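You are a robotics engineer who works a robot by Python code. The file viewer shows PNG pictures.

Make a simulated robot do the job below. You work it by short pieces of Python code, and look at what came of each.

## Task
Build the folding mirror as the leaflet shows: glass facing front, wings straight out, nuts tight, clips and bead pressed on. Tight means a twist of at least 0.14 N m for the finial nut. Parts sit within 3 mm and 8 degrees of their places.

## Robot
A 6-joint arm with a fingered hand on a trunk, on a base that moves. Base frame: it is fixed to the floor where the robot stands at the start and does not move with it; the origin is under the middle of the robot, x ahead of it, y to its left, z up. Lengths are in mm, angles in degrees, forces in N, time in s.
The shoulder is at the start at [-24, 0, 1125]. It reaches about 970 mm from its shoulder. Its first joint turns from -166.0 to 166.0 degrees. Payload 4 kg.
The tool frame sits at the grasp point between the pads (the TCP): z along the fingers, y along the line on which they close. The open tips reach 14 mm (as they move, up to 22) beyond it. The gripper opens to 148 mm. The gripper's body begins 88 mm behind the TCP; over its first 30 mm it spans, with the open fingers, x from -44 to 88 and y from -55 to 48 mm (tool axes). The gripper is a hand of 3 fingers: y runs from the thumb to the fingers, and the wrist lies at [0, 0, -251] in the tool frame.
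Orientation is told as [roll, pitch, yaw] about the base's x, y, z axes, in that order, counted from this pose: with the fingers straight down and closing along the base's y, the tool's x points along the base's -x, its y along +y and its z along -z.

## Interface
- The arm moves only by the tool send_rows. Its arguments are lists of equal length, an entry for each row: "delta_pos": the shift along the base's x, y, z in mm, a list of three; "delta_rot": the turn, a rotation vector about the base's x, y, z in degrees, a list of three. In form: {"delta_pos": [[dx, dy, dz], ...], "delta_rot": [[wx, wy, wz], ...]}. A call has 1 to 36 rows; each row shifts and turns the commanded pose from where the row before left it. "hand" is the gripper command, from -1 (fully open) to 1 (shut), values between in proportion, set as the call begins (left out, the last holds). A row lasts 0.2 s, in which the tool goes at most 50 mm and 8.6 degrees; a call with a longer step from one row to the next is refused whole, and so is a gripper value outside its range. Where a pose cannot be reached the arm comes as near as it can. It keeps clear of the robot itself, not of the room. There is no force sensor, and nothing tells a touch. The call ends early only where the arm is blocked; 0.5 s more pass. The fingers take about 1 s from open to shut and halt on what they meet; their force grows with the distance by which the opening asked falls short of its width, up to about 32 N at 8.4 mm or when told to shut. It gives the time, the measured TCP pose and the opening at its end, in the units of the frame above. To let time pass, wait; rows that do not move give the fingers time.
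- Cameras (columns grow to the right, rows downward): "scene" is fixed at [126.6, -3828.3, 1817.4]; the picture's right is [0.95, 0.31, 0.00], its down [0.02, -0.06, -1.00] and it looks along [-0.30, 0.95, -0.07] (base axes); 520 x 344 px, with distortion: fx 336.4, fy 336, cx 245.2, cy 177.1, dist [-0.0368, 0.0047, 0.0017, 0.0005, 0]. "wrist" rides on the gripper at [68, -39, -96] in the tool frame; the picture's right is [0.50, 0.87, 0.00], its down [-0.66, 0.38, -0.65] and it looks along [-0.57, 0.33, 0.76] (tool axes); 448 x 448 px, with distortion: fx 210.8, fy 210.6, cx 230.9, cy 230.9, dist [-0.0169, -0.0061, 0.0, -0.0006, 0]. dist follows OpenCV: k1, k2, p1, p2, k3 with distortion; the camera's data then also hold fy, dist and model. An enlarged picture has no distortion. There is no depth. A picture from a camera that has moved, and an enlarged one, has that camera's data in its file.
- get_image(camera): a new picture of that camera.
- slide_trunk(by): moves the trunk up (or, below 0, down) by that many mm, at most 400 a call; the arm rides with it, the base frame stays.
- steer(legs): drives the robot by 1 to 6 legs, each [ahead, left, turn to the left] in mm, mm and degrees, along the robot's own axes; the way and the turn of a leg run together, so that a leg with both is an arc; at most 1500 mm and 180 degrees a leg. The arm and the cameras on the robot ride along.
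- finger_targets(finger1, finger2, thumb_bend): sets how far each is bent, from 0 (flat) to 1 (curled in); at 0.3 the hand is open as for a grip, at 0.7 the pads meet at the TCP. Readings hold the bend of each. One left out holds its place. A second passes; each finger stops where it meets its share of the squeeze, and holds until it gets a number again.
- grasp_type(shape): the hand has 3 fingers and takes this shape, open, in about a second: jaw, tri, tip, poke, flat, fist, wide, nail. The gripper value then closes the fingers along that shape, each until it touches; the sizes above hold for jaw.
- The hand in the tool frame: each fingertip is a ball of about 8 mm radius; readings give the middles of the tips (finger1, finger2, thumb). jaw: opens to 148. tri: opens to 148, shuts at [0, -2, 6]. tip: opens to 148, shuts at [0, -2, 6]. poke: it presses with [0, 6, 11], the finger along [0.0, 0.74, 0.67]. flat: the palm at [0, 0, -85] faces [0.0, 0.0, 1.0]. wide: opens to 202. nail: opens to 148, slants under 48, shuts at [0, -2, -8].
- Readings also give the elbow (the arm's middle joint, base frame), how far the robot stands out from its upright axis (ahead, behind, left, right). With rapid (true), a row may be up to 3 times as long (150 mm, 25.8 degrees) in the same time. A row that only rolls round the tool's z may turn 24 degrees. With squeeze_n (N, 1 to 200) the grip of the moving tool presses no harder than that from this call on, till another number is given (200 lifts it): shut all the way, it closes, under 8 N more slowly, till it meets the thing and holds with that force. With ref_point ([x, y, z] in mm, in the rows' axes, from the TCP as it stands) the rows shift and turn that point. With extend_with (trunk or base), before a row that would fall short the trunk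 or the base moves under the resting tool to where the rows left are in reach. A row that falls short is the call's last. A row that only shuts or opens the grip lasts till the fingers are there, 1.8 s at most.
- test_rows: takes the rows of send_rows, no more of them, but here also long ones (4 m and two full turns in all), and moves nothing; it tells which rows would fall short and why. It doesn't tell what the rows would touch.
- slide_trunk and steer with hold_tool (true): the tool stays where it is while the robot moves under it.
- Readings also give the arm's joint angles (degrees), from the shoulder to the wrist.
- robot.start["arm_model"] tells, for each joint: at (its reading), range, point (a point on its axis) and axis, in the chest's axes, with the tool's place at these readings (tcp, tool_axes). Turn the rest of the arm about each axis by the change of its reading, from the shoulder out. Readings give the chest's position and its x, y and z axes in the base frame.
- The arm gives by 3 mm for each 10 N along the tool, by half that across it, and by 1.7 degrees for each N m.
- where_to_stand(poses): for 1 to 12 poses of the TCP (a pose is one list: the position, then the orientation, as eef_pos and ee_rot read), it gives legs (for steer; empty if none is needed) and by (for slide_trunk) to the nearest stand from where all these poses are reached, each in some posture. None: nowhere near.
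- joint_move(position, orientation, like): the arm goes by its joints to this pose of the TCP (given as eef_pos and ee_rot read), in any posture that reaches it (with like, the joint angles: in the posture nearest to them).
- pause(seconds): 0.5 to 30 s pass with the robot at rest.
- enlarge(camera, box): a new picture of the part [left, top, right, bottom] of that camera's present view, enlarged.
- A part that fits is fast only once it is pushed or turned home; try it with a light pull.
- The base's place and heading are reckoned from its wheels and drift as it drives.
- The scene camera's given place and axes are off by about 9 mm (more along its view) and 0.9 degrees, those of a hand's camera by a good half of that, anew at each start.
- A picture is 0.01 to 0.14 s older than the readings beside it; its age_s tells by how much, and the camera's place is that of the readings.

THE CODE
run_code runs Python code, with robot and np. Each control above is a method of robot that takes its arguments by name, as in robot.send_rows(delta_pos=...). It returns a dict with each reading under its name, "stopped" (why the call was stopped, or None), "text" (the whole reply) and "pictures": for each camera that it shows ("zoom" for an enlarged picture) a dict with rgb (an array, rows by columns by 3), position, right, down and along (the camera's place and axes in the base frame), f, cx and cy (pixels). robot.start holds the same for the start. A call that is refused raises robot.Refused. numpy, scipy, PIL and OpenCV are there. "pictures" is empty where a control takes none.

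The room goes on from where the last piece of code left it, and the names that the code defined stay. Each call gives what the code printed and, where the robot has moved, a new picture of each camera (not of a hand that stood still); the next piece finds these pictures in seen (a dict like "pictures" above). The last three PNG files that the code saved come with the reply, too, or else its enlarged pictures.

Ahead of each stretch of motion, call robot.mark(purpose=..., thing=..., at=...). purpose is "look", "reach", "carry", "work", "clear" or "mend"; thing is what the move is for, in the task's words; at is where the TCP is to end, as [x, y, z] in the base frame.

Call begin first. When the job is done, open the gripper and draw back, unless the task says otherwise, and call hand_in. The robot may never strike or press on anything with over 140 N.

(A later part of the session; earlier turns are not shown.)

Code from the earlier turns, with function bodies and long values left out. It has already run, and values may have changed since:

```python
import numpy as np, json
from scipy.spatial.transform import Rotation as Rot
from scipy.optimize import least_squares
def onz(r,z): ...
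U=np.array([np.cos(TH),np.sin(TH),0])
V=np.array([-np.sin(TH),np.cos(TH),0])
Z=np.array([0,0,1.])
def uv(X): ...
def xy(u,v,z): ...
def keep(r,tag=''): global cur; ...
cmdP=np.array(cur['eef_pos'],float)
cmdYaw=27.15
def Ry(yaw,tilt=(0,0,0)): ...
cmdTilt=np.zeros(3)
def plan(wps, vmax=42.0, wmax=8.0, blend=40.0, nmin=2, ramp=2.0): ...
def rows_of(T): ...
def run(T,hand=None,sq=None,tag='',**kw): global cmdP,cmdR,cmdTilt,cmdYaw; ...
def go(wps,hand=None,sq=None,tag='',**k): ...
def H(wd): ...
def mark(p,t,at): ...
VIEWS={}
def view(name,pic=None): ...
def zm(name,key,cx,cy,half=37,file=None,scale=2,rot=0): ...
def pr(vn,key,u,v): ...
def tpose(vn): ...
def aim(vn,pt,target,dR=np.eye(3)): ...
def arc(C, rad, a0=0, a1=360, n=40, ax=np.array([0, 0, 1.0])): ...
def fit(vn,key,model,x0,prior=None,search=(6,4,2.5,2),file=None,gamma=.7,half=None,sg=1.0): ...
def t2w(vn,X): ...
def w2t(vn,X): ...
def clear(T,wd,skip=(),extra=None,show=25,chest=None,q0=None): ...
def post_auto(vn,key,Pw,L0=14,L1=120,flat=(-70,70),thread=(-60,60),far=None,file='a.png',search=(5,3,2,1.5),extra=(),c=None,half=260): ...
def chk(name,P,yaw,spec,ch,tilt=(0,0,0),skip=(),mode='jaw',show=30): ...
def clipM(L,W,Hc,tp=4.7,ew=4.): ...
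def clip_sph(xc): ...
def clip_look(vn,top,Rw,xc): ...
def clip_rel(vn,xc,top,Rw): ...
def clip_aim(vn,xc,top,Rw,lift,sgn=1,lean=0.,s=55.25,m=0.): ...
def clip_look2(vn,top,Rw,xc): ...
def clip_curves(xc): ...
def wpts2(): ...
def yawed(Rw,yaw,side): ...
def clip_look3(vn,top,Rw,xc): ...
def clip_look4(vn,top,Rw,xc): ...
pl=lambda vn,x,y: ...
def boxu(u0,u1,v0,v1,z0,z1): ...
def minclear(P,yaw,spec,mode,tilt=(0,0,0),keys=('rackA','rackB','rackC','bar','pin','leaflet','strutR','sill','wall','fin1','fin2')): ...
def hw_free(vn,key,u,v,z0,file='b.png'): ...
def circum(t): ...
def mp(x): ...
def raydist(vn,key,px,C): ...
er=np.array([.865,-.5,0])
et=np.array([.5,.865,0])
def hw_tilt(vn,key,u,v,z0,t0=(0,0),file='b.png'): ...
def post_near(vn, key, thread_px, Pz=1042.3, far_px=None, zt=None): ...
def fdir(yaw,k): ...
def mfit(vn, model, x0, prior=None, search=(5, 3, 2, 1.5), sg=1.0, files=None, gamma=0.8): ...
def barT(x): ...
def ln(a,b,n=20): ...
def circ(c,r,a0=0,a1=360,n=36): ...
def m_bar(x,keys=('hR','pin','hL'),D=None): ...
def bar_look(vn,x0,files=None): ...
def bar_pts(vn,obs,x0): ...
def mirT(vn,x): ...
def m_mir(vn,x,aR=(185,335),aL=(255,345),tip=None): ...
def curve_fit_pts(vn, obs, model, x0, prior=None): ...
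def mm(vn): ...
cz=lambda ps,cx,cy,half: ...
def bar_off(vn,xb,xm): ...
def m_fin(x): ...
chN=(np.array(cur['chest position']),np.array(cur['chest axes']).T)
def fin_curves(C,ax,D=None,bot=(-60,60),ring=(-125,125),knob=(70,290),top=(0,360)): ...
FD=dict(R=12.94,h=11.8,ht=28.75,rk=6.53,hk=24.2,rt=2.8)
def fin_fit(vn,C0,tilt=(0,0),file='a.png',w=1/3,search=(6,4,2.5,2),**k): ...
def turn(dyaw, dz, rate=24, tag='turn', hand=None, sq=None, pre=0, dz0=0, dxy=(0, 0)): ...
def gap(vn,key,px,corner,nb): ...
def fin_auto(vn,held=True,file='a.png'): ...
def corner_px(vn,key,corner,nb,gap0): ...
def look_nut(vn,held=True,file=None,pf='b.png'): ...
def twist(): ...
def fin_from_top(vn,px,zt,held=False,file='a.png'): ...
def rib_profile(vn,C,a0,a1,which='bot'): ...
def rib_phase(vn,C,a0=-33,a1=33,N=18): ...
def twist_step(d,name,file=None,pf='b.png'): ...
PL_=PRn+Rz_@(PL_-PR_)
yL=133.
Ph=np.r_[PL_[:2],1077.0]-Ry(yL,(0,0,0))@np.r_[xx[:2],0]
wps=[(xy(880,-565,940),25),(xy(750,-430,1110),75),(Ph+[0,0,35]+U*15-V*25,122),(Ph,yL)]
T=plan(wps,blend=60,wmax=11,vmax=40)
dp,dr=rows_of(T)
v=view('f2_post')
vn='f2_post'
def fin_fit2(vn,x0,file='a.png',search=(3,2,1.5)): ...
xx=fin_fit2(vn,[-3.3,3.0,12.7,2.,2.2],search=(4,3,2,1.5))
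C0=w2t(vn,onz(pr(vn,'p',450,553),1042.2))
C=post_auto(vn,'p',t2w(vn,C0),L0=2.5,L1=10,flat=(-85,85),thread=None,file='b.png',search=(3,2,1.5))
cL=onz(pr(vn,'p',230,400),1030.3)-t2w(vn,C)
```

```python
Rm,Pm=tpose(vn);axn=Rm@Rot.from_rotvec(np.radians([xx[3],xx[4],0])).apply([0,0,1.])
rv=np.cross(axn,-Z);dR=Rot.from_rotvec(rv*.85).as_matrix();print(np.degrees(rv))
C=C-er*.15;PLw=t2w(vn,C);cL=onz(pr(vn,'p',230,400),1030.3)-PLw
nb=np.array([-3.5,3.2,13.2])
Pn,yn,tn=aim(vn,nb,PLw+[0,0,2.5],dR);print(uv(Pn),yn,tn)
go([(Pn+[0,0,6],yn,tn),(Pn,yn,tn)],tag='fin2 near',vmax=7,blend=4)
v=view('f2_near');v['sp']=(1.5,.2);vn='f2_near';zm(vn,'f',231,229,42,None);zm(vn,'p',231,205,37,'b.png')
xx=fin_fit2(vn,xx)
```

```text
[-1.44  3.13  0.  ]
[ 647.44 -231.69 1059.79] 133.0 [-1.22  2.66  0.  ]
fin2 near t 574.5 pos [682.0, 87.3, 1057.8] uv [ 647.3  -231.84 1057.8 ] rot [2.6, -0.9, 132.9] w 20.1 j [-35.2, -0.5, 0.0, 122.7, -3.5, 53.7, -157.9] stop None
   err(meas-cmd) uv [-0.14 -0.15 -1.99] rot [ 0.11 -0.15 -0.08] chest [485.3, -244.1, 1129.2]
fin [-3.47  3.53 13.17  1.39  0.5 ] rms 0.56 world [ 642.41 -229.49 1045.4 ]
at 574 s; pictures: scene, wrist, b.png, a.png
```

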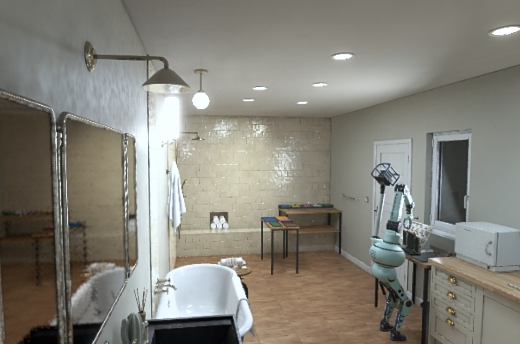

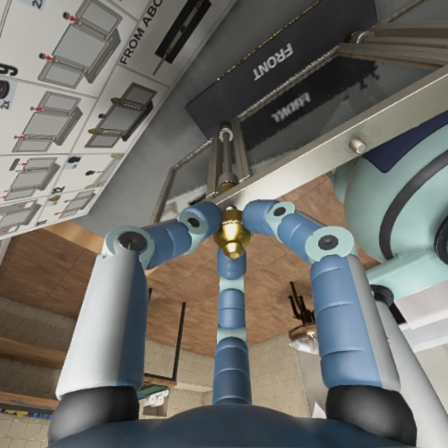

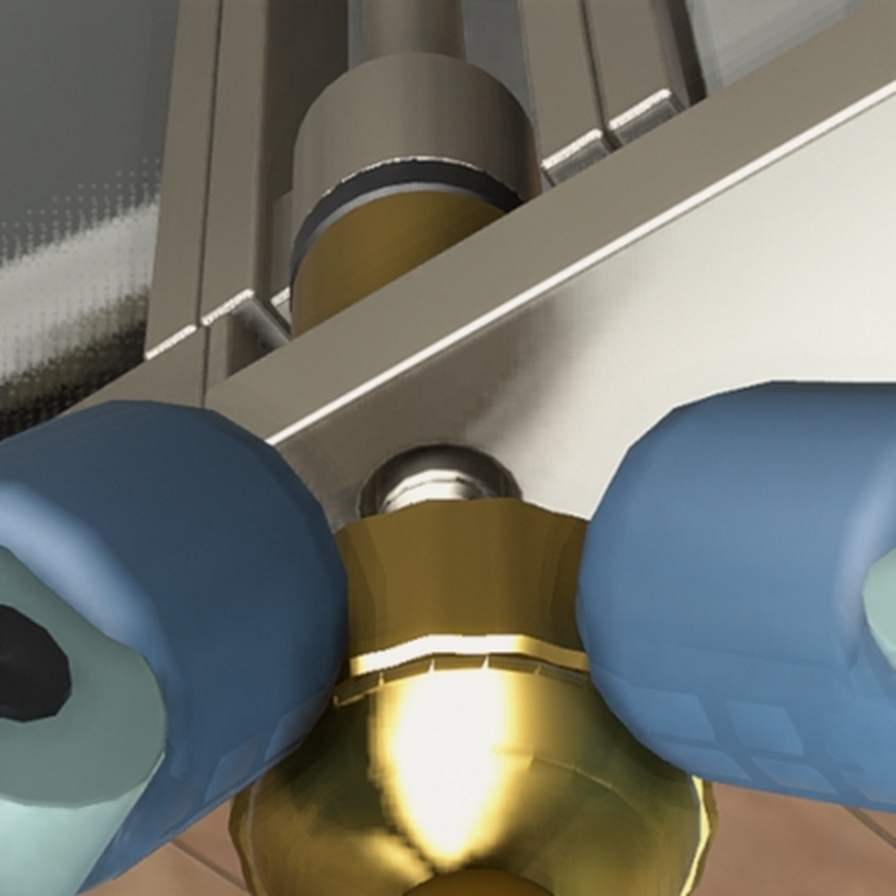

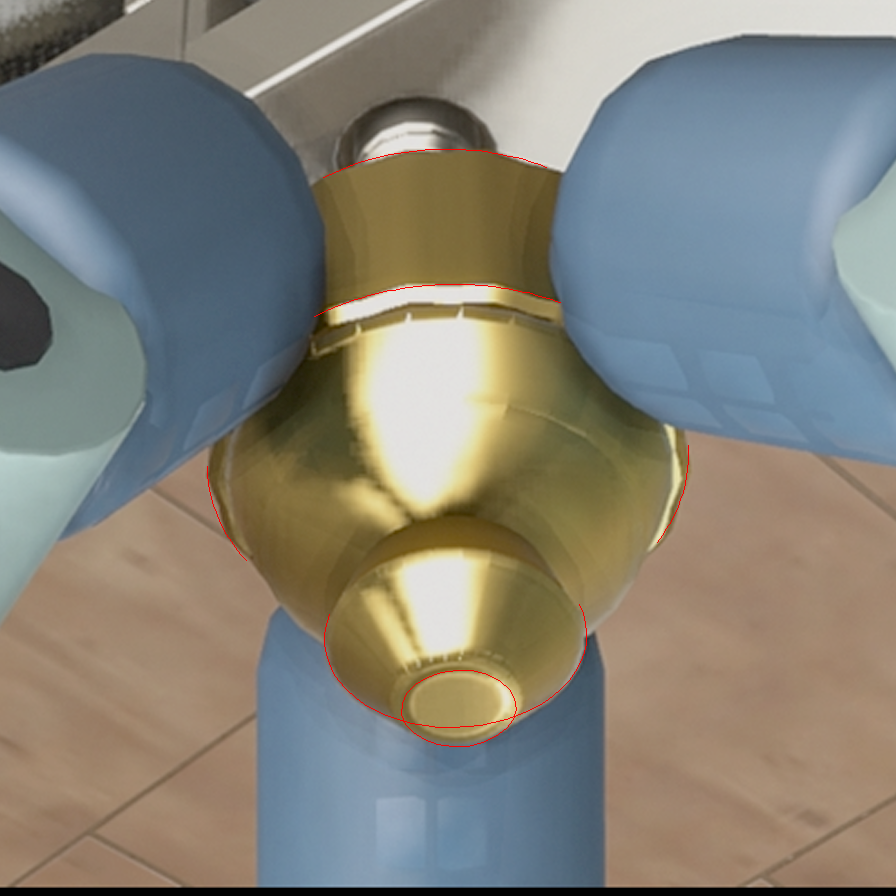

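```python
import inspect
print(cur['eef_pos'],cur['fingertips'],cur['joint angles'],cmdP,uv(cmdP),cmdYaw,cmdTilt,xx,PLw,uv(PLw))
v=view('f2_nearb');v['sp']=(1.5,.2)
zm('f2_nearb','w',231,224,110,'a.png');zm('f2_nearb','p',231,205,37,'b.png');zm('f2_nearb','f',231,229,42,'c.png')
```

```text
[682.0, 87.3, 1057.8] [[13.6, 8.2, 5.9], [-18.1, 10.4, 4.7], [0.5, -15.9, 4.6]] [-35.2, -0.5, 0.0, 122.7, -3.5, 53.7, -157.9] [ 682.06   87.5  1059.79] [ 647.44 -231.69 1059.79] 133.0 [-1.22  2.66  0.  ] [-3.47  3.53 13.17  1.39  0.5 ] [ 676.75   88.5  1042.2 ] [ 643.16 -228.38 1042.2 ]
at 574 s; pictures: a.png, b.png, c.png
```

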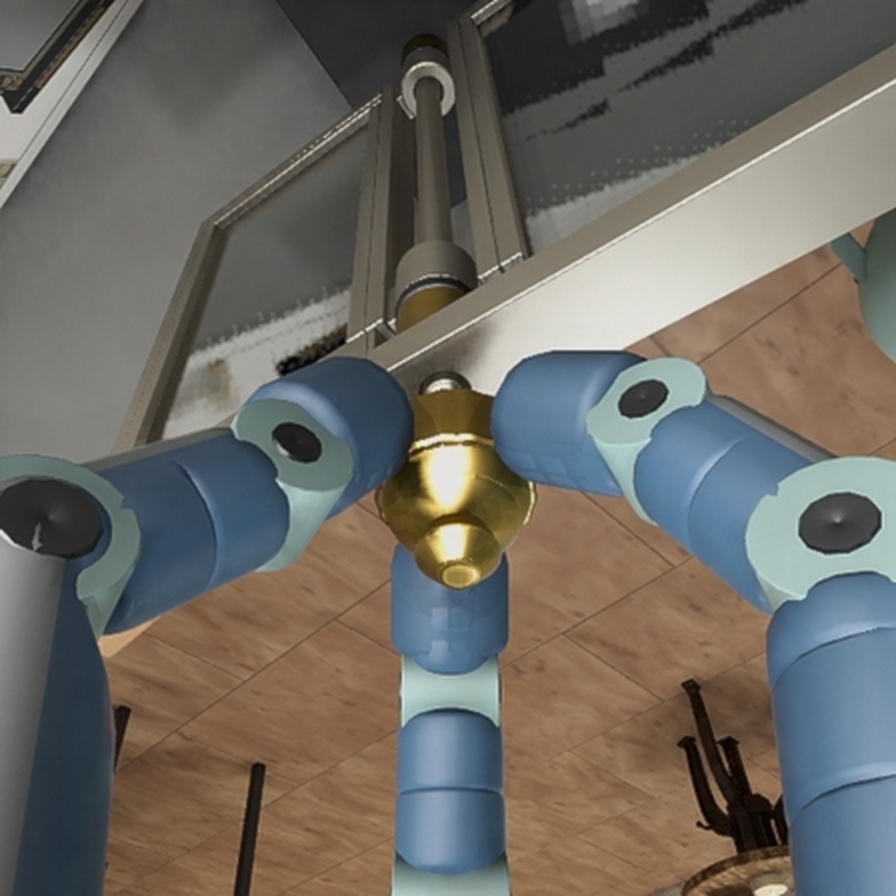

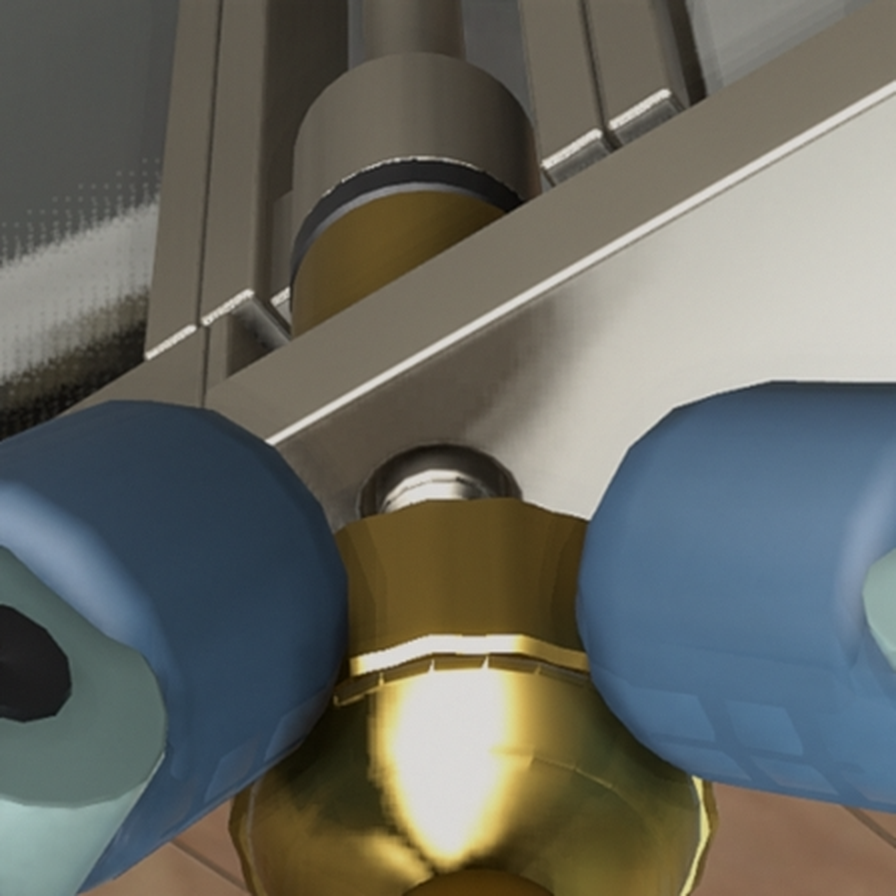

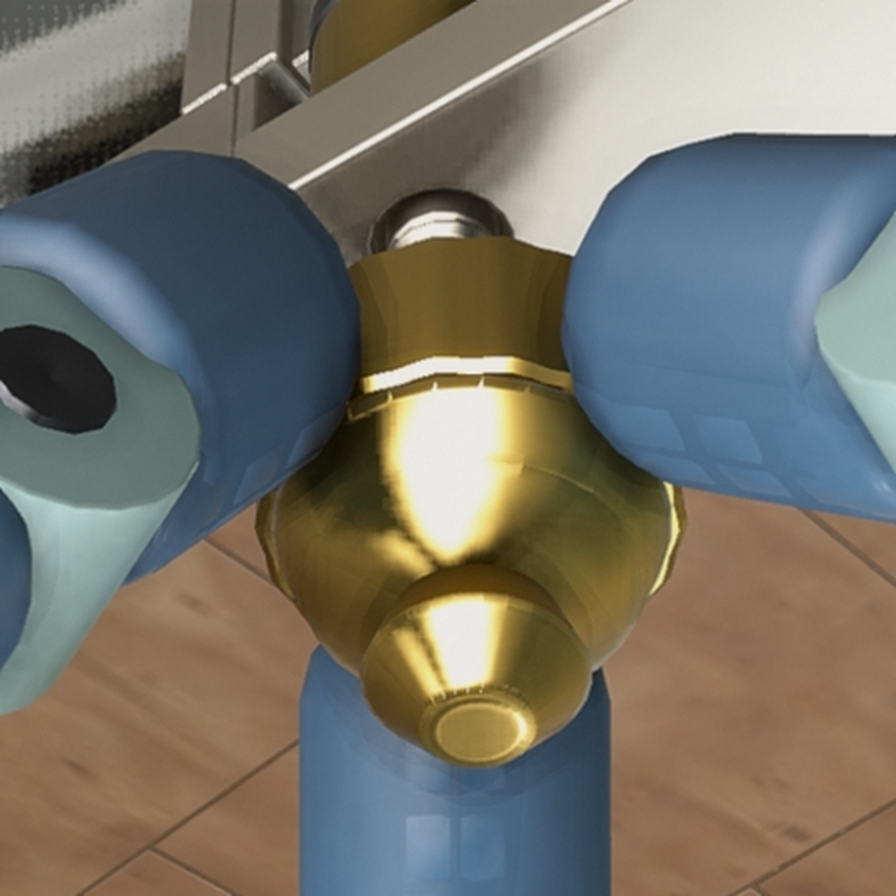

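```python
vn='f2_nearb'
x=fin_fit2(vn,xx,file='a.png')
res,up=post_near(vn,'p',(438,478))
print('post',res,[uv(t2w(vn,r)) for r in res],'up',up)
Rm,Pm=tpose(vn);print('pose',uv(Pm))
ax=Rot.from_rotvec(np.radians([x[3],x[4],0])).apply([0,0,1.]);print('nut axis world',uv(Rm@ax))
# hole of the bar
for zt in (1029.3,1030.3,1031.3):
    pts=np.array([onz(vn,'p',*p,zt) for p in [(359,503),(372,473),(400,452),(440,444),(480,452),(508,472),(522,497)]])
    s=least_squares(lambda q:np.hypot(*(pts[:,:2]-q[:2]).T)-q[2],[*pts[:,:2].mean(0),4.5]).x
    print(zt,uv(np.r_[s[:2],zt]),s[2])
print('er,et',er,et,uv(Rm@er),uv(Rm@et))
print([k for k in VIEWS][-25:])
```

```text
fin [-3.43  3.53 13.12  1.3   0.51] rms 0.57 world [ 642.43 -229.52 1045.45]
post [array([-4.39,  2.93, 16.26])] [array([ 642.6 , -228.43, 1042.3 ])] up [-0.01  0.04 -1.  ]
pose [ 647.37 -231.86 1058.35]
nut axis world [-0.02 -0.   -1.  ]
Traceback (most recent call last):
  File "code444", line 9, in <module>
    pts=np.array([onz(vn,'p',*p,zt) for p in [(359,503),(372,473),(400,452),(440,444),(480,452),(508,472),(522,497)]])
                  ~~~^^^^^^^^^^^^^^
TypeError: onz() takes 2 positional arguments but 5 were given
at 574 s; pictures: a.png
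```

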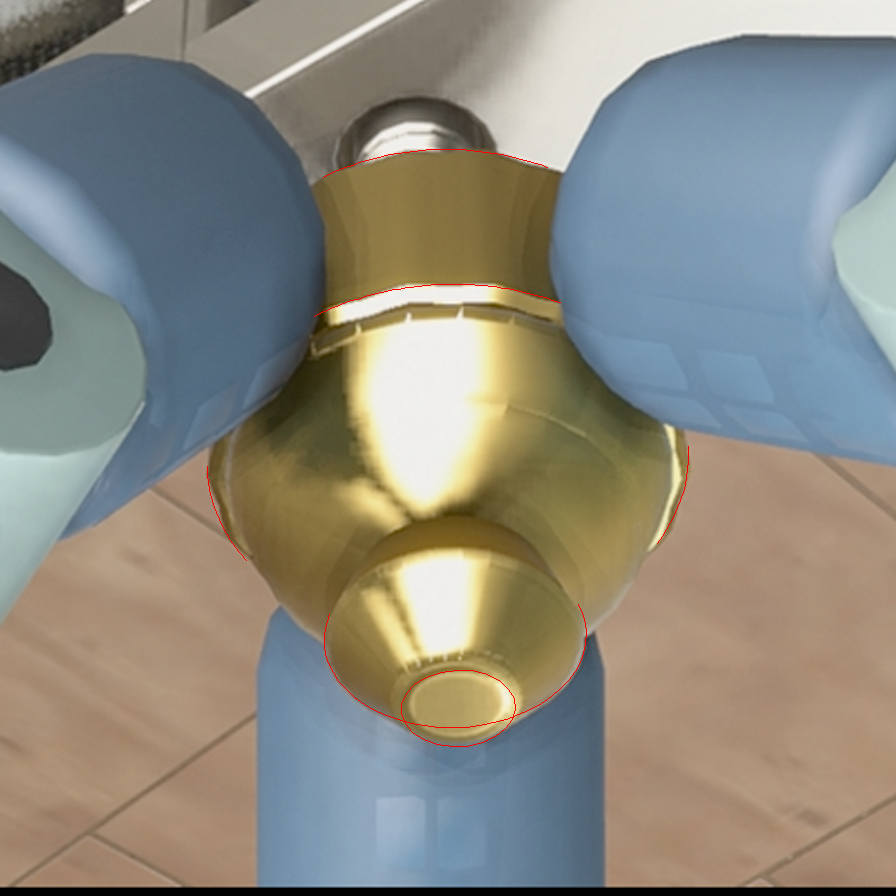

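```python
axw=Rm@ax
rv=np.cross(axw,-Z);dR=Rot.from_rotvec(rv*0.8).as_matrix()
tgt=xy(642.85,-228.4,1044.0) if len(inspect.signature(xy).parameters)==3 else xy([642.85,-228.4,1044.0])
print(tgt,uv(tgt))
w1=aim(vn,x[:3],tgt,dR);print(w1,uv(w1[0]))
w2=(w1[0]+[0,0,-4.5],w1[1],w1[2])
mark('carry','left finial nut',w2[0])
S=[np.r_[cmdP,cmdYaw,cmdTilt],np.r_[w1[0]+[0,0,.7],w1[1],w1[2]],np.r_[w1[0],w1[1],w1[2]],np.r_[w1[0]+[0,0,-1.5],w1[1],w1[2]],np.r_[w1[0]+[0,0,-3],w1[1],w1[2]],np.r_[w2[0],w1[1],w1[2]]]
r=run(np.array(S),tag='f2_on')
v=view('f2_on');v['sp']=(1.5,.2);zm('f2_on','p',231,205,37,'b.png');zm('f2_on','f',231,229,42,None)
x2=fin_fit2('f2_on',x,file='a.png');print(cur['fingertips'])
```

```text
[ 676.47   88.34 1044.  ] [ 642.85 -228.4  1044.  ]
(array([ 681.73,   88.57, 1058.43]), np.float64(133.00305689296067), array([-0.69,  1.78,  0.  ])) [ 647.63 -230.58 1058.43]
f2_on t 575.7 pos [681.1, 87.7, 1055.9] uv [ 646.68 -231.07 1055.9 ] rot [1.9, -0.7, 132.8] w 17.3 j [-35.6, -0.6, 0.0, 123.3, -3.9, 52.6, -157.3] stop None
   err(meas-cmd) uv [-0.95 -0.49  1.97] rot [-0.1   0.08 -0.19] chest [484.3, -244.2, 1129.5]
fin [-3.78  3.43 13.6   1.63  0.42] rms 0.24 world [ 641.04 -228.58 1042.49]
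[[10.5, 7.7, 5.2], [-13.6, 9.9, 3.7], [0.2, -10.8, 3.1]]
at 576 s; pictures: scene, wrist, b.png, a.png
```

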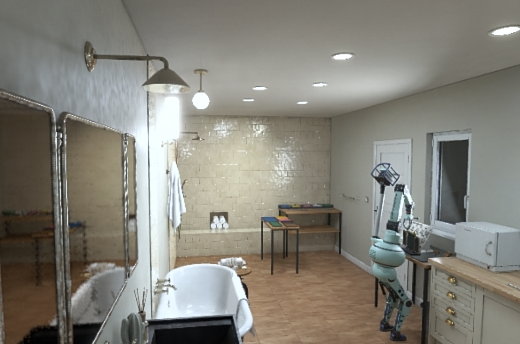

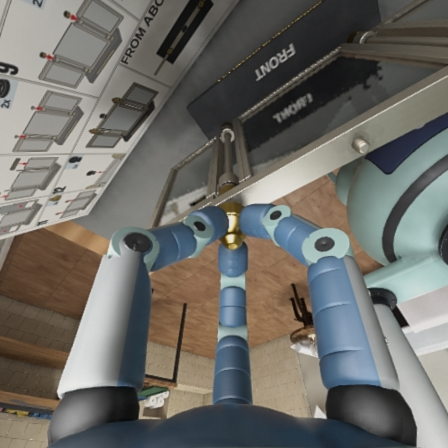

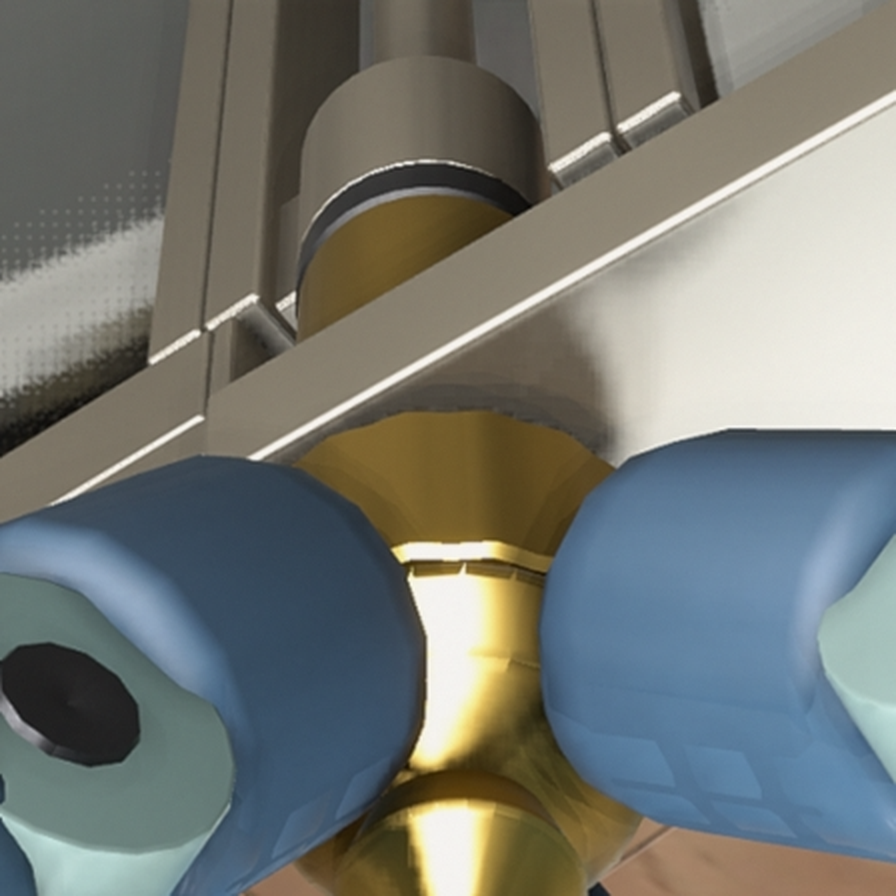

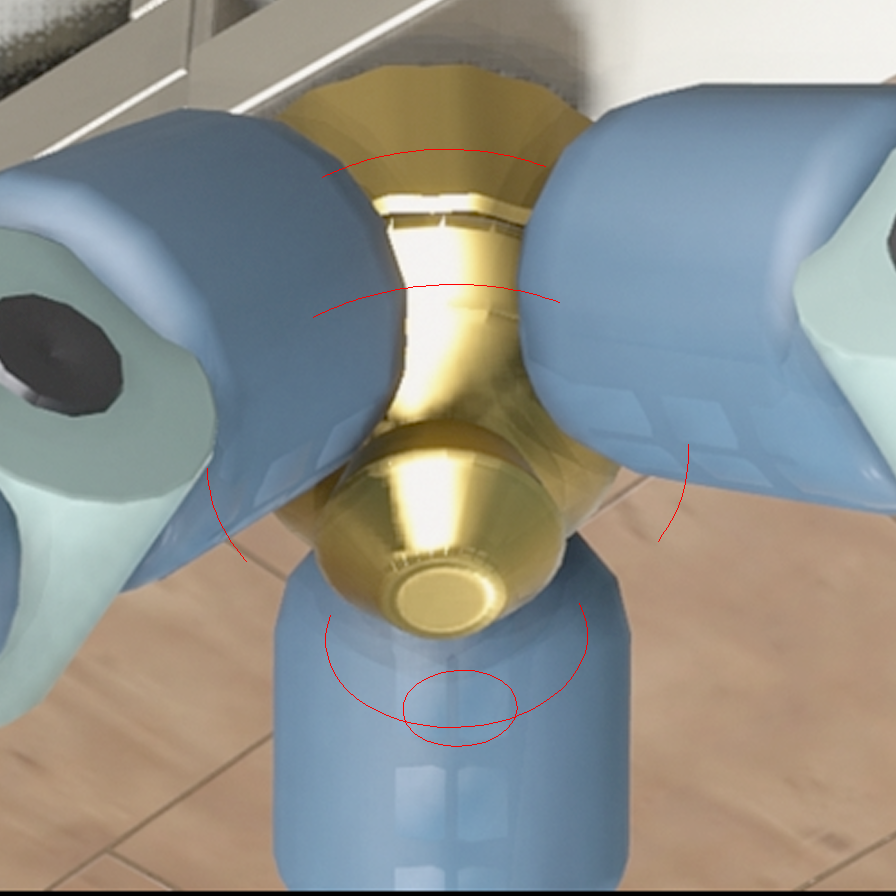

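```python
print(FD)
vn='f2_on'
Rm,Pm=tpose(vn);ax=Rm.T@(-Z)
g=w2t(vn,xy(642.85,-228.4,1036.7));print(g)
def cv(C): return fin_curves(C,ax,bot=(-35,35),ring=(-20,20))
x3,rms=fit(vn,'f',cv,g,file='a.png',search=(8,5,3,2,1.5));print(x3,rms,uv(t2w(vn,x3)))
```

```text
{'R': 13.03, 'h': 11.8, 'ht': 28.75, 'rk': 6.58, 'hk': 24.2, 'rt': 2.8}
[-3.39  1.45 19.32]
[-2.53  1.77 19.06] 0.5691249599518338 [ 642.79 -229.32 1036.95]
at 576 s; pictures: a.png
```

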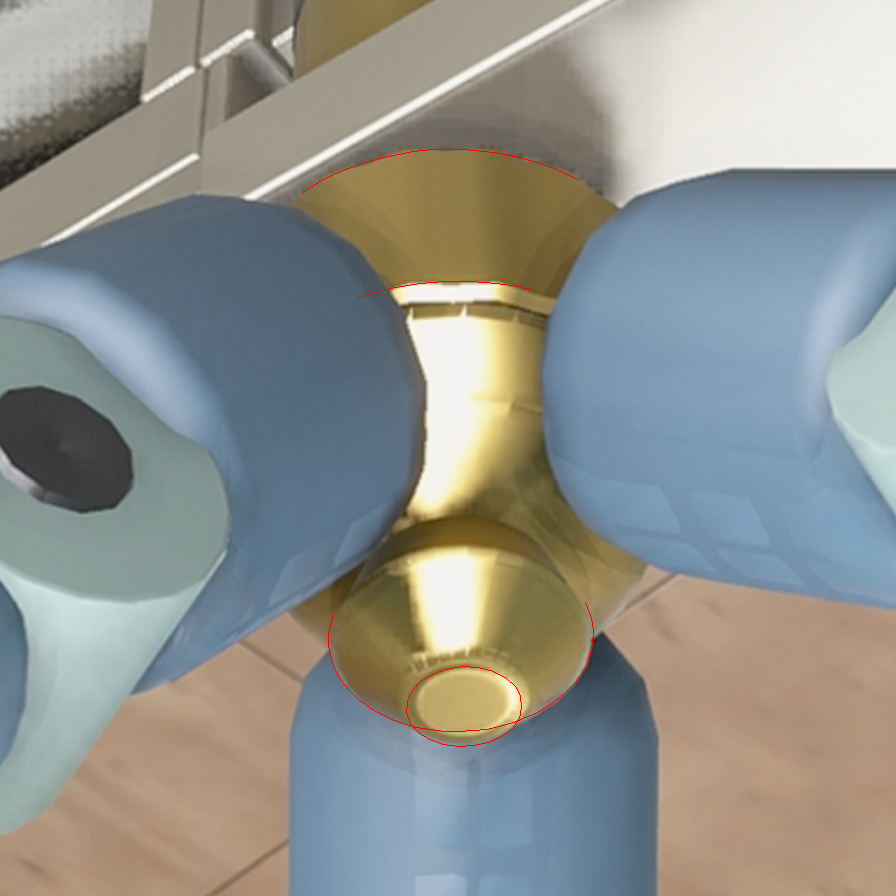

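```python
for k in list(VIEWS)[-32:]:
    v=VIEWS[k]
    try: print(k,uv(v['cmdP']),'meas',uv(v['Pm']),'tp',uv(tpose(k)[1]),'j7',v['q'][-1],v['tips'].tolist())
    except Exception as e: print(k,e)
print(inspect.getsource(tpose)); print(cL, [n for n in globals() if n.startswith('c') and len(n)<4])
```

```text
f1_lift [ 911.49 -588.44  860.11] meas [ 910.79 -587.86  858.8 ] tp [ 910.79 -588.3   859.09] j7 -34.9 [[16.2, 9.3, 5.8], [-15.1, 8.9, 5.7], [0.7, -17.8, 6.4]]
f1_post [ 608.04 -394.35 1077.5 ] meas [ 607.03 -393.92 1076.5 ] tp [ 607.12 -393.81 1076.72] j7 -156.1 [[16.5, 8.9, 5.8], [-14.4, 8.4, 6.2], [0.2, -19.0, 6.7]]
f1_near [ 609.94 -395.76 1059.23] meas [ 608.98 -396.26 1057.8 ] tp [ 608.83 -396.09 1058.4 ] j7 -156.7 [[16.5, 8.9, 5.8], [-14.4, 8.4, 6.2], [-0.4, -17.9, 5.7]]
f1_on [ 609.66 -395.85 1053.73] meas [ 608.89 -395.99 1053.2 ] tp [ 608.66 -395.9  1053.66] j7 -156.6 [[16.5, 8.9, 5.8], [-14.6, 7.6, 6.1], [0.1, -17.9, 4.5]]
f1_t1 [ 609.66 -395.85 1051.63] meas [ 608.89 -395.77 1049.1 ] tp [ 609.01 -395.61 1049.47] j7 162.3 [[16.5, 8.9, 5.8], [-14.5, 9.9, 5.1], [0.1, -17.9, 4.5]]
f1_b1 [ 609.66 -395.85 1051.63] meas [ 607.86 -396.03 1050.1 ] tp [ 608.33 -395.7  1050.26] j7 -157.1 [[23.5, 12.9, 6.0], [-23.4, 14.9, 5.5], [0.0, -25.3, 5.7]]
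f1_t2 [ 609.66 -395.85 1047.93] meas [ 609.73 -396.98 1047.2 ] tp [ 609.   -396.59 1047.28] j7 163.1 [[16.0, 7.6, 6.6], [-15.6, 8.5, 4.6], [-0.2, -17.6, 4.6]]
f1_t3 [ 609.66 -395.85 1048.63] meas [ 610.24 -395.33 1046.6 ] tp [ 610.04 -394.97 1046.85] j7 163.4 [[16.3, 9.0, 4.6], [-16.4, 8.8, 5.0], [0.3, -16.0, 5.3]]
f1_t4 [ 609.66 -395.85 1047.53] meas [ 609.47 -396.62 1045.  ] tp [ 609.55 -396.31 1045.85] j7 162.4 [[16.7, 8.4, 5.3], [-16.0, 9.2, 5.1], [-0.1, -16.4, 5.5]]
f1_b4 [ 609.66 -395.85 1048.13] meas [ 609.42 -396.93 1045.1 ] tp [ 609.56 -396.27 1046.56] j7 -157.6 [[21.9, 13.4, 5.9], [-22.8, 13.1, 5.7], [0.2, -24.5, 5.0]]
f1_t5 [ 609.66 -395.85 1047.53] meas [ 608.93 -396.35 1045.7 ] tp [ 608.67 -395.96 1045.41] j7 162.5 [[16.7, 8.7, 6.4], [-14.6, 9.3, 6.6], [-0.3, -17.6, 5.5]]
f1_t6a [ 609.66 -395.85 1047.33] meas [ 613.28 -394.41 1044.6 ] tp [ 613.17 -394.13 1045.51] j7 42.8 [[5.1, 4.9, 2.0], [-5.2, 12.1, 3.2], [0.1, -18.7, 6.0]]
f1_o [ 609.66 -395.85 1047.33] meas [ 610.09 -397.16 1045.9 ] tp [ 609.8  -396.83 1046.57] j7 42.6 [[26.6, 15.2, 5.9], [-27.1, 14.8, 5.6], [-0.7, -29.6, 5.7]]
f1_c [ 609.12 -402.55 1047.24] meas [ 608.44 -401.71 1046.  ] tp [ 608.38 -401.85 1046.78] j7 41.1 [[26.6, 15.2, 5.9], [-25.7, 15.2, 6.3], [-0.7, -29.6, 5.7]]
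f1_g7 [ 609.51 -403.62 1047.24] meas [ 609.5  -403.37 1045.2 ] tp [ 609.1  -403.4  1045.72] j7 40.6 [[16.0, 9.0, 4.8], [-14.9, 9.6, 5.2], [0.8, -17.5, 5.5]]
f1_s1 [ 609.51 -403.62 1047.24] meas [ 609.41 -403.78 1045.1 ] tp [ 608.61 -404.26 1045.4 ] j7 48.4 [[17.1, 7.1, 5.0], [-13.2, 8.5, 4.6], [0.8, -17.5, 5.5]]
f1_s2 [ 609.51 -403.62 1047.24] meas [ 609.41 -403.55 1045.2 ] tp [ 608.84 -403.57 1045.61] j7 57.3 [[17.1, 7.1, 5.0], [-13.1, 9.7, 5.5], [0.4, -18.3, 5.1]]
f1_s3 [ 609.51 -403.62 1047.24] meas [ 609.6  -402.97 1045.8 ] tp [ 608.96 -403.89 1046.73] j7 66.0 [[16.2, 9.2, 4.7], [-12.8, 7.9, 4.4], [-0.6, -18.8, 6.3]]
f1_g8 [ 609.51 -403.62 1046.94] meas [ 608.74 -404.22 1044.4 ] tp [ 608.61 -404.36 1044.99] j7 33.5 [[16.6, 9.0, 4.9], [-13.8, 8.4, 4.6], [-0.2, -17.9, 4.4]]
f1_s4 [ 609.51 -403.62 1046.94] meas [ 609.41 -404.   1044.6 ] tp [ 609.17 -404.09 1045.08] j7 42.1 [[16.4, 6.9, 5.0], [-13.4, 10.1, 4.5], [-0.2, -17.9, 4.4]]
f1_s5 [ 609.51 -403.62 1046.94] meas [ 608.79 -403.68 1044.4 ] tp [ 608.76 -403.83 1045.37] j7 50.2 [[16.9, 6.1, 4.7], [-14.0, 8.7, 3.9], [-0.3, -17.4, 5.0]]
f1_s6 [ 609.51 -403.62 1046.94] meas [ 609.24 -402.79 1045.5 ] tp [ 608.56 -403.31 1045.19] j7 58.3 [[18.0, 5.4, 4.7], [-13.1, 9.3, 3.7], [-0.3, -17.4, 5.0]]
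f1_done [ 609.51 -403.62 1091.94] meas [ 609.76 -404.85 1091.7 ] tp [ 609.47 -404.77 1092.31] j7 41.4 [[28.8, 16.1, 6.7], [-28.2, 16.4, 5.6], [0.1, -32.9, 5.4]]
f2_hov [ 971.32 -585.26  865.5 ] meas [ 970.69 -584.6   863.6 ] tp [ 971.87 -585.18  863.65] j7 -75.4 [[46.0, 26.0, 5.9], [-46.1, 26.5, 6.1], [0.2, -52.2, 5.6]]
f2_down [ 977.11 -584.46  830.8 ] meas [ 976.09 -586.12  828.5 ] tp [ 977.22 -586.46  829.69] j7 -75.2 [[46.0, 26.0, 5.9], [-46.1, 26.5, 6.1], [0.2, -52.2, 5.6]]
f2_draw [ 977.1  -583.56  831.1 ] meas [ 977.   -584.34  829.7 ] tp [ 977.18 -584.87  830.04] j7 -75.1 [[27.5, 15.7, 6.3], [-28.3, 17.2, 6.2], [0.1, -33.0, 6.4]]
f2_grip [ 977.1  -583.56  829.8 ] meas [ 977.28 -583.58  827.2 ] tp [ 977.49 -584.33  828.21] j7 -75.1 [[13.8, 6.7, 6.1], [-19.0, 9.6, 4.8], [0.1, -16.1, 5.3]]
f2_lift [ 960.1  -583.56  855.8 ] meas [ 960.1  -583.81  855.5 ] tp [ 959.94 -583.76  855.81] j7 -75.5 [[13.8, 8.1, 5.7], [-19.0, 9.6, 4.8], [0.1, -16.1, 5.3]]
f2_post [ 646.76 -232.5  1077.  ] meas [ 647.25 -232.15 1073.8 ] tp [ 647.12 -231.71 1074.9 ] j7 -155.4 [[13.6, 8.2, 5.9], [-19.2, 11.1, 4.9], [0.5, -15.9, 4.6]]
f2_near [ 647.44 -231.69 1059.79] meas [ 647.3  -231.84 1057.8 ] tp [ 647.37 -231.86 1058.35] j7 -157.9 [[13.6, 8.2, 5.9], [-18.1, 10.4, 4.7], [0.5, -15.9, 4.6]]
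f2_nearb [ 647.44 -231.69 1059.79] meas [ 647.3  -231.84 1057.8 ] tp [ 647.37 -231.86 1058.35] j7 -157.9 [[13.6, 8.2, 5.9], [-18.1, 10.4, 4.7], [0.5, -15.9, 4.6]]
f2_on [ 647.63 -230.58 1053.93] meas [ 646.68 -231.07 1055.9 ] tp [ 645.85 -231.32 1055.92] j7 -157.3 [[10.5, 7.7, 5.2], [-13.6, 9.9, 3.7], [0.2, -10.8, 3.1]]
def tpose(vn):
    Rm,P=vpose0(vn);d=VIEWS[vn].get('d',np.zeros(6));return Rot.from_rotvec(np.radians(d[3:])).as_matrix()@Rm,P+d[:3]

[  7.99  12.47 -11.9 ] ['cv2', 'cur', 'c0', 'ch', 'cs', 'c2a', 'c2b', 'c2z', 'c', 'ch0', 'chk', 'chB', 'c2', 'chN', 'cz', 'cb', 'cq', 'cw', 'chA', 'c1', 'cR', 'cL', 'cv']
at 576 s; pictures: none, as the robot has not moved
```

```python
tg=xy(643.3,-228.8,1051.4)
mark('reach','left finial nut',tg)
S0=np.r_[cmdP,cmdYaw,cmdTilt];S1=np.r_[tg,133.,0,0,0]
T=np.array([S0,S0+np.r_[0,0,.8,0,0,0,0],S0+(S1-S0)*np.r_[.4,.4,0,.4,.4,.4,.4]+np.r_[0,0,.8,0,0,0,0],S0+(S1-S0)*np.r_[.85,.85,.4,.85,.85,.85,.85],S1])
r=run(T,hand=H(36),sq=12,tag='f2_c')
nb=look_nut('f2_c',held=False,file='a.png',pf='b.png')
```

```text
f2_c t 577.4 pos [676.8, 89.1, 1048.7] uv [ 643.48 -227.87 1048.7 ] rot [0.1, 0.0, 132.9] w 35.5 j [-37.1, -1.0, 0.0, 125.2, -5.9, 50.0, -154.4] stop None
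   err(meas-cmd) uv [ 0.18  0.93 -2.7 ] rot [-0.07  0.07 -0.1 ] chest [484.2, -244.0, 1129.6]
[[22.1, 12.5, 6.2], [-22.1, 13.7, 6.2], [-0.6, -26.0, 5.7]]
nut [-0.    0.98 13.1 ] rms 0.63 world [ 642.36 -228.38 1036.51]
at 577 s; pictures: scene, wrist, b.png, a.png
```

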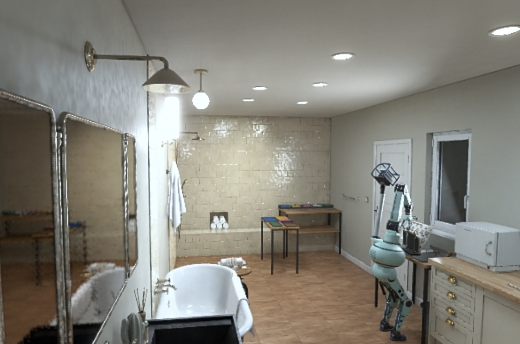

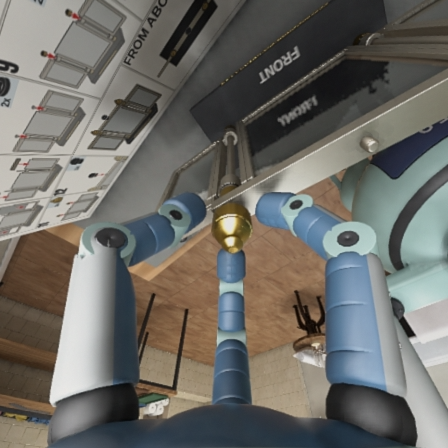

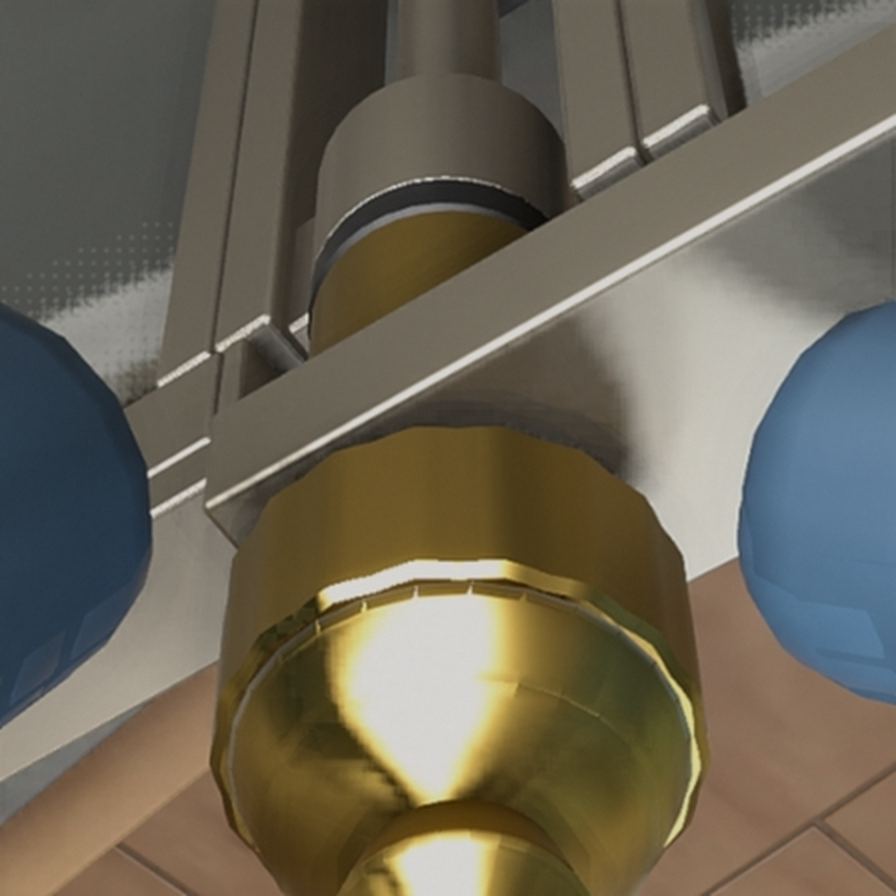

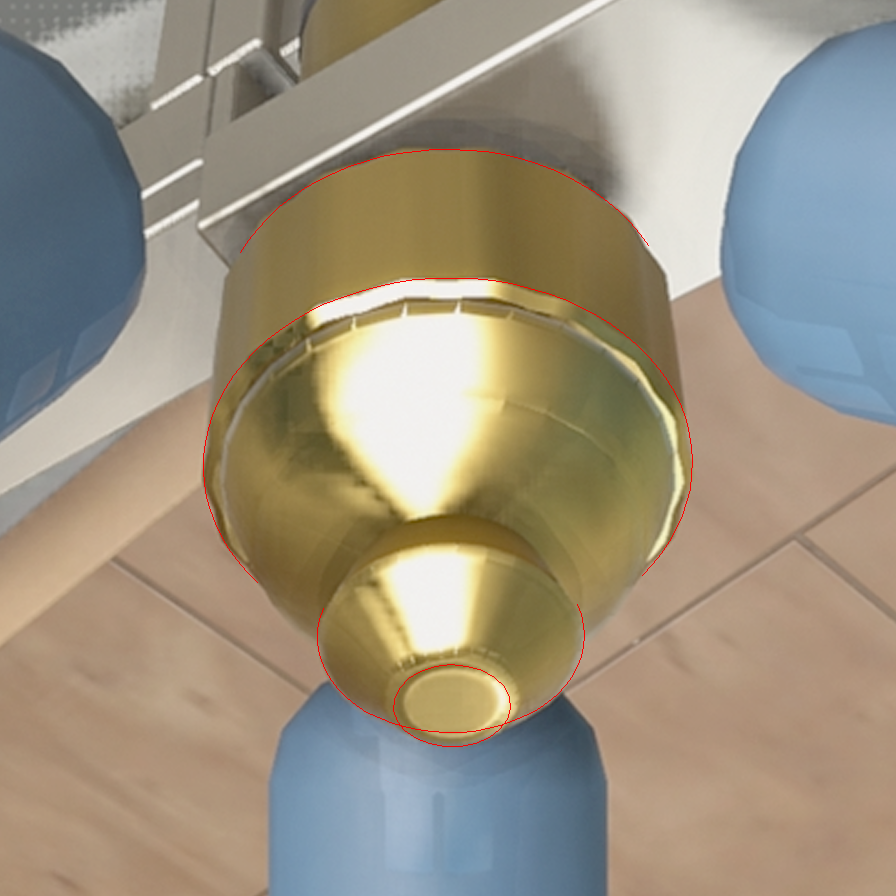

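```python
print(gap('f2_c','p',(207,507),cL,nb))
print([ (j['range']) for j in robot.start['arm_model']['joints']] if 'joints' in robot.start['arm_model'] else robot.start['arm_model'])
```

```text
gap 5.66 side miss 0.25 bar top z 1030.85
5.663911399694598
{'at': [38.28, -1.13, 0.0, 123.3, 5.97, 52.0, -131.71], 'range': [[-164.0, 164.0], [-84.0, 118.0], [0.0, 0.0], [2.0, 147.0], [-164.0, 164.0], [-115.0, 115.0], [-172.0, 172.0]], 'point': [[30.0, 0.0, -167.5], [30.0, 0.0, 0.0], [28.3, 1.4, 112.3], [54.0, -19.0, 375.1], [143.4, -89.5, 348.4], [299.6, -212.7, 223.3], [308.9, -212.7, 153.9]], 'axis': [[0.0, 0.0, -1.0], [0.6195, 0.785, 0.0], [0.0, 0.0, 0.0], [0.6195, 0.785, 0.0], [0.6646, -0.5244, -0.5323], [0.6596, 0.7465, 0.0881], [0.1324, -0.0001, -0.9912]], 'slides': [False, False, False, False, False, False, False], 'tcp': [332.8, -212.7, -25.2], 'tool_axes': [[-0.9912, 0.0, -0.1324], [0.0, 1.0, -0.0001], [0.1324, -0.0001, -0.9912]]}
at 577 s; pictures: none, as the robot has not moved
```

```python
mark('work','left finial nut',cmdP+[0,0,-1.6])
r=turn(-320,-1.6,rate=25,tag='f2_t1',hand=H(14),sq=12,pre=3)
twist();nb=look_nut('f2_t1',held=True,file='a.png',pf='b.png')
```

```text
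f2_t1 t 581.5 pos [676.6, 88.2, 1047.9] uv [ 642.9  -228.58 1047.9 ] rot [-0.1, 0.0, 172.8] w 20.1 j [-37.1, -1.0, 0.0, 125.5, -6.0, 49.5, 165.9] stop None
   err(meas-cmd) uv [-0.4   0.22 -1.9 ] rot [ 0.1  -0.01 -0.2 ] chest [484.2, -244.0, 1129.6]
finger angles [-3.3  1.  -2. ] mean -1.4 r [19.4 16.7 17.1] z [4.4 4.8 6. ]
[[17.3, 8.7, 4.4], [-14.6, 8.1, 4.8], [-0.6, -17.1, 6.0]]
nut [ 0.37  1.15 12.49] rms 0.52 world [ 642.52 -229.65 1036.02]
at 582 s; pictures: scene, wrist, b.png, a.png
```

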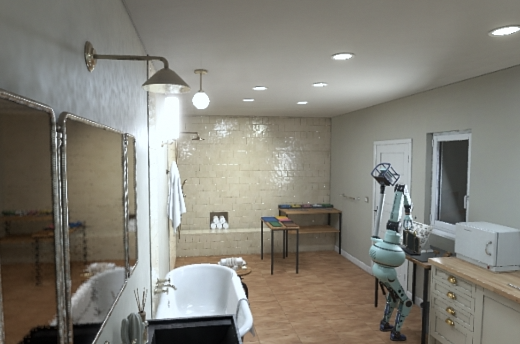

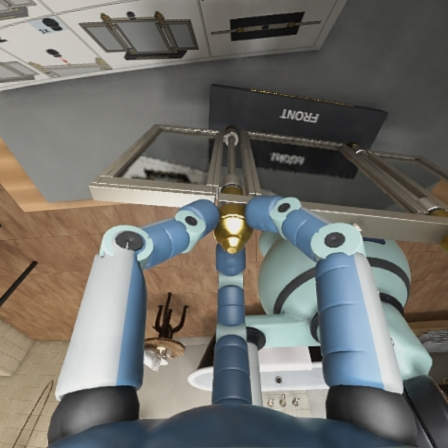

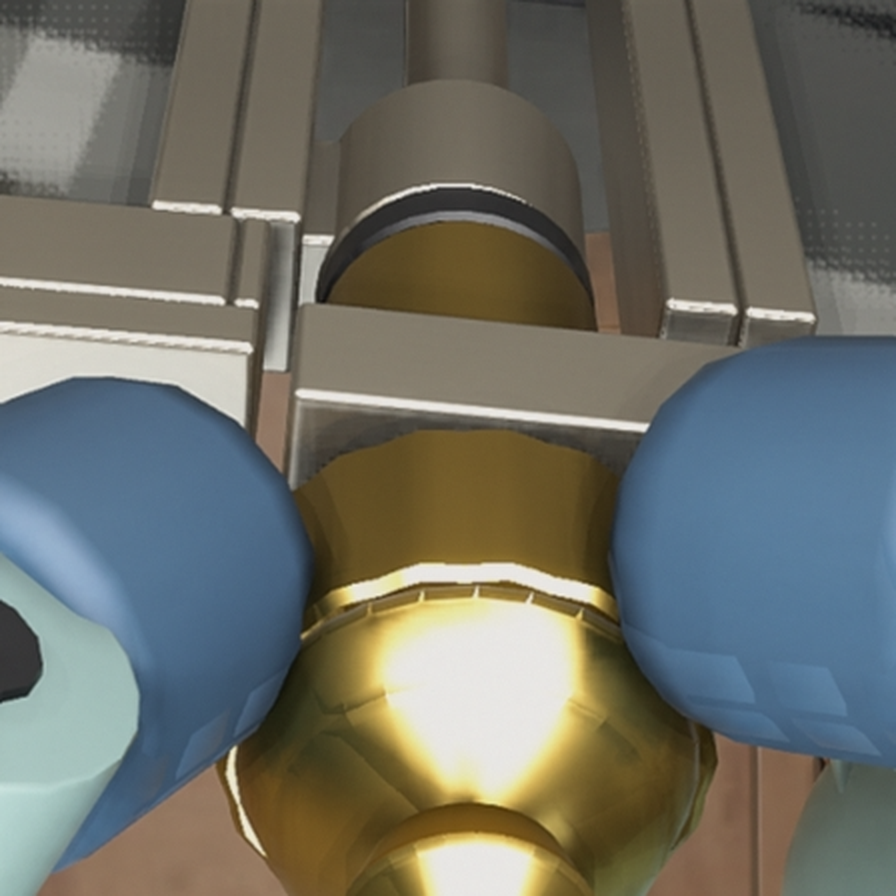

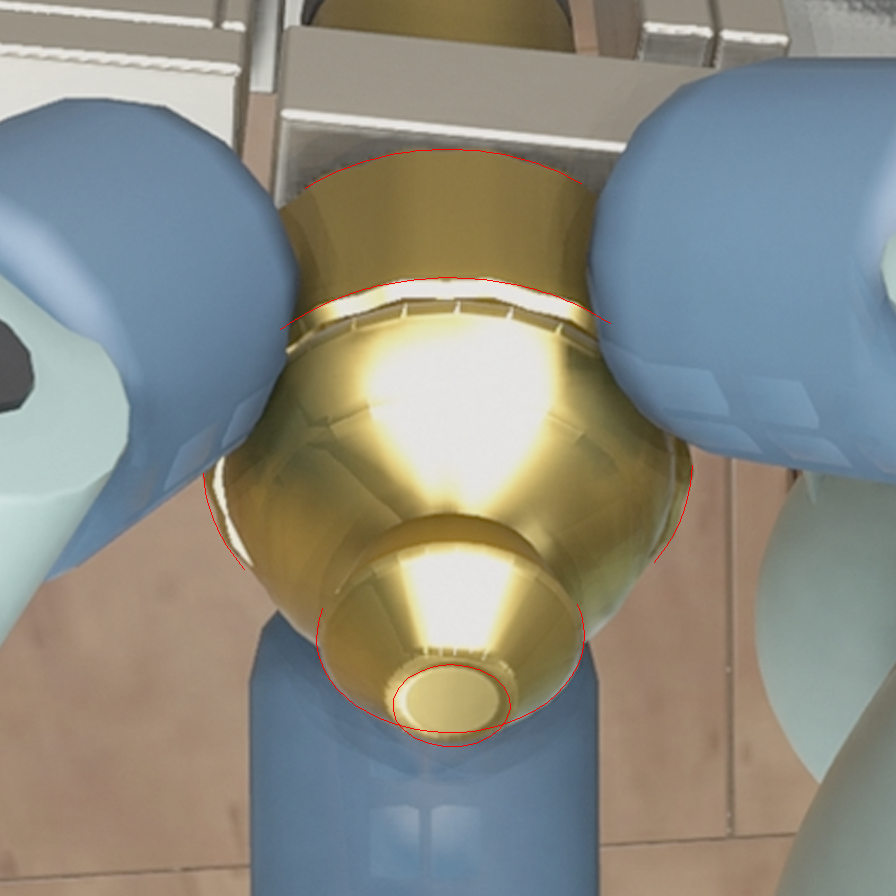

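```python
g1=gap('f2_t1','p',(297,392),cL,nb);print(rib_phase('f2_t1',nb),rib_phase('f2_c',look_nut.__globals__['fin_auto']('f2_c',False,None)))
r=turn(320,0,rate=25,tag='f2_b1',hand=H(36),pre=1)
nb=look_nut('f2_b1',held=False,file=None,pf='c.png')
r=turn(-320,-1.1,rate=25,tag='f2_t2',hand=H(14),sq=12,pre=3)
twist();nb=look_nut('f2_t2',held=True,file='a.png',pf='b.png')
```

```text
gap 4.59 side miss 0.51 bar top z 1031.42
nut [-0.    0.98 13.1 ] rms 0.63 world [ 642.36 -228.38 1036.51]
[(np.float64(-9.7), np.float64(0.274)), (np.float64(-9.5), np.float64(0.119))] [(np.float64(-9.5), np.float64(0.12)), (np.float64(-9.4), np.float64(0.127))]
f2_b1 t 585.6 pos [678.0, 87.7, 1048.4] uv [ 643.92 -229.66 1048.4 ] rot [-0.2, 0.0, 133.2] w 36.7 j [-37.0, -1.1, 0.0, 125.6, -6.1, 49.5, -154.5] stop None
   err(meas-cmd) uv [ 0.62 -0.86 -1.4 ] rot [ 0.14 -0.15  0.2 ] chest [484.2, -244.0, 1129.6]
[[23.5, 13.5, 4.4], [-22.7, 12.2, 6.2], [0.1, -25.9, 6.0]]
nut [-0.8   0.54 13.11] rms 0.62 world [ 642.64 -228.87 1035.27]
f2_t2 t 590.5 pos [676.8, 88.1, 1047.9] uv [ 643.03 -228.76 1047.9 ] rot [-0.2, -0.3, 172.9] w 22.2 j [-36.9, -1.0, 0.0, 125.6, -5.7, 49.4, 165.3] stop None
   err(meas-cmd) uv [-0.27  0.04 -0.8 ] rot [ 0.24  0.27 -0.1 ] chest [484.2, -244.0, 1129.6]
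finger angles [ 0.9 -2.1  3.1] mean 0.6 r [19.1 17.7 18.2] z [5.  6.1 5.1]
[[16.4, 9.8, 5.0], [-15.0, 9.4, 6.1], [1.0, -18.2, 5.1]]
nut [ 0.22  0.19 12.46] rms 0.55 world [ 642.61 -229.58 1035.36]
at 590 s; pictures: scene, wrist, c.png, b.png, a.png
```

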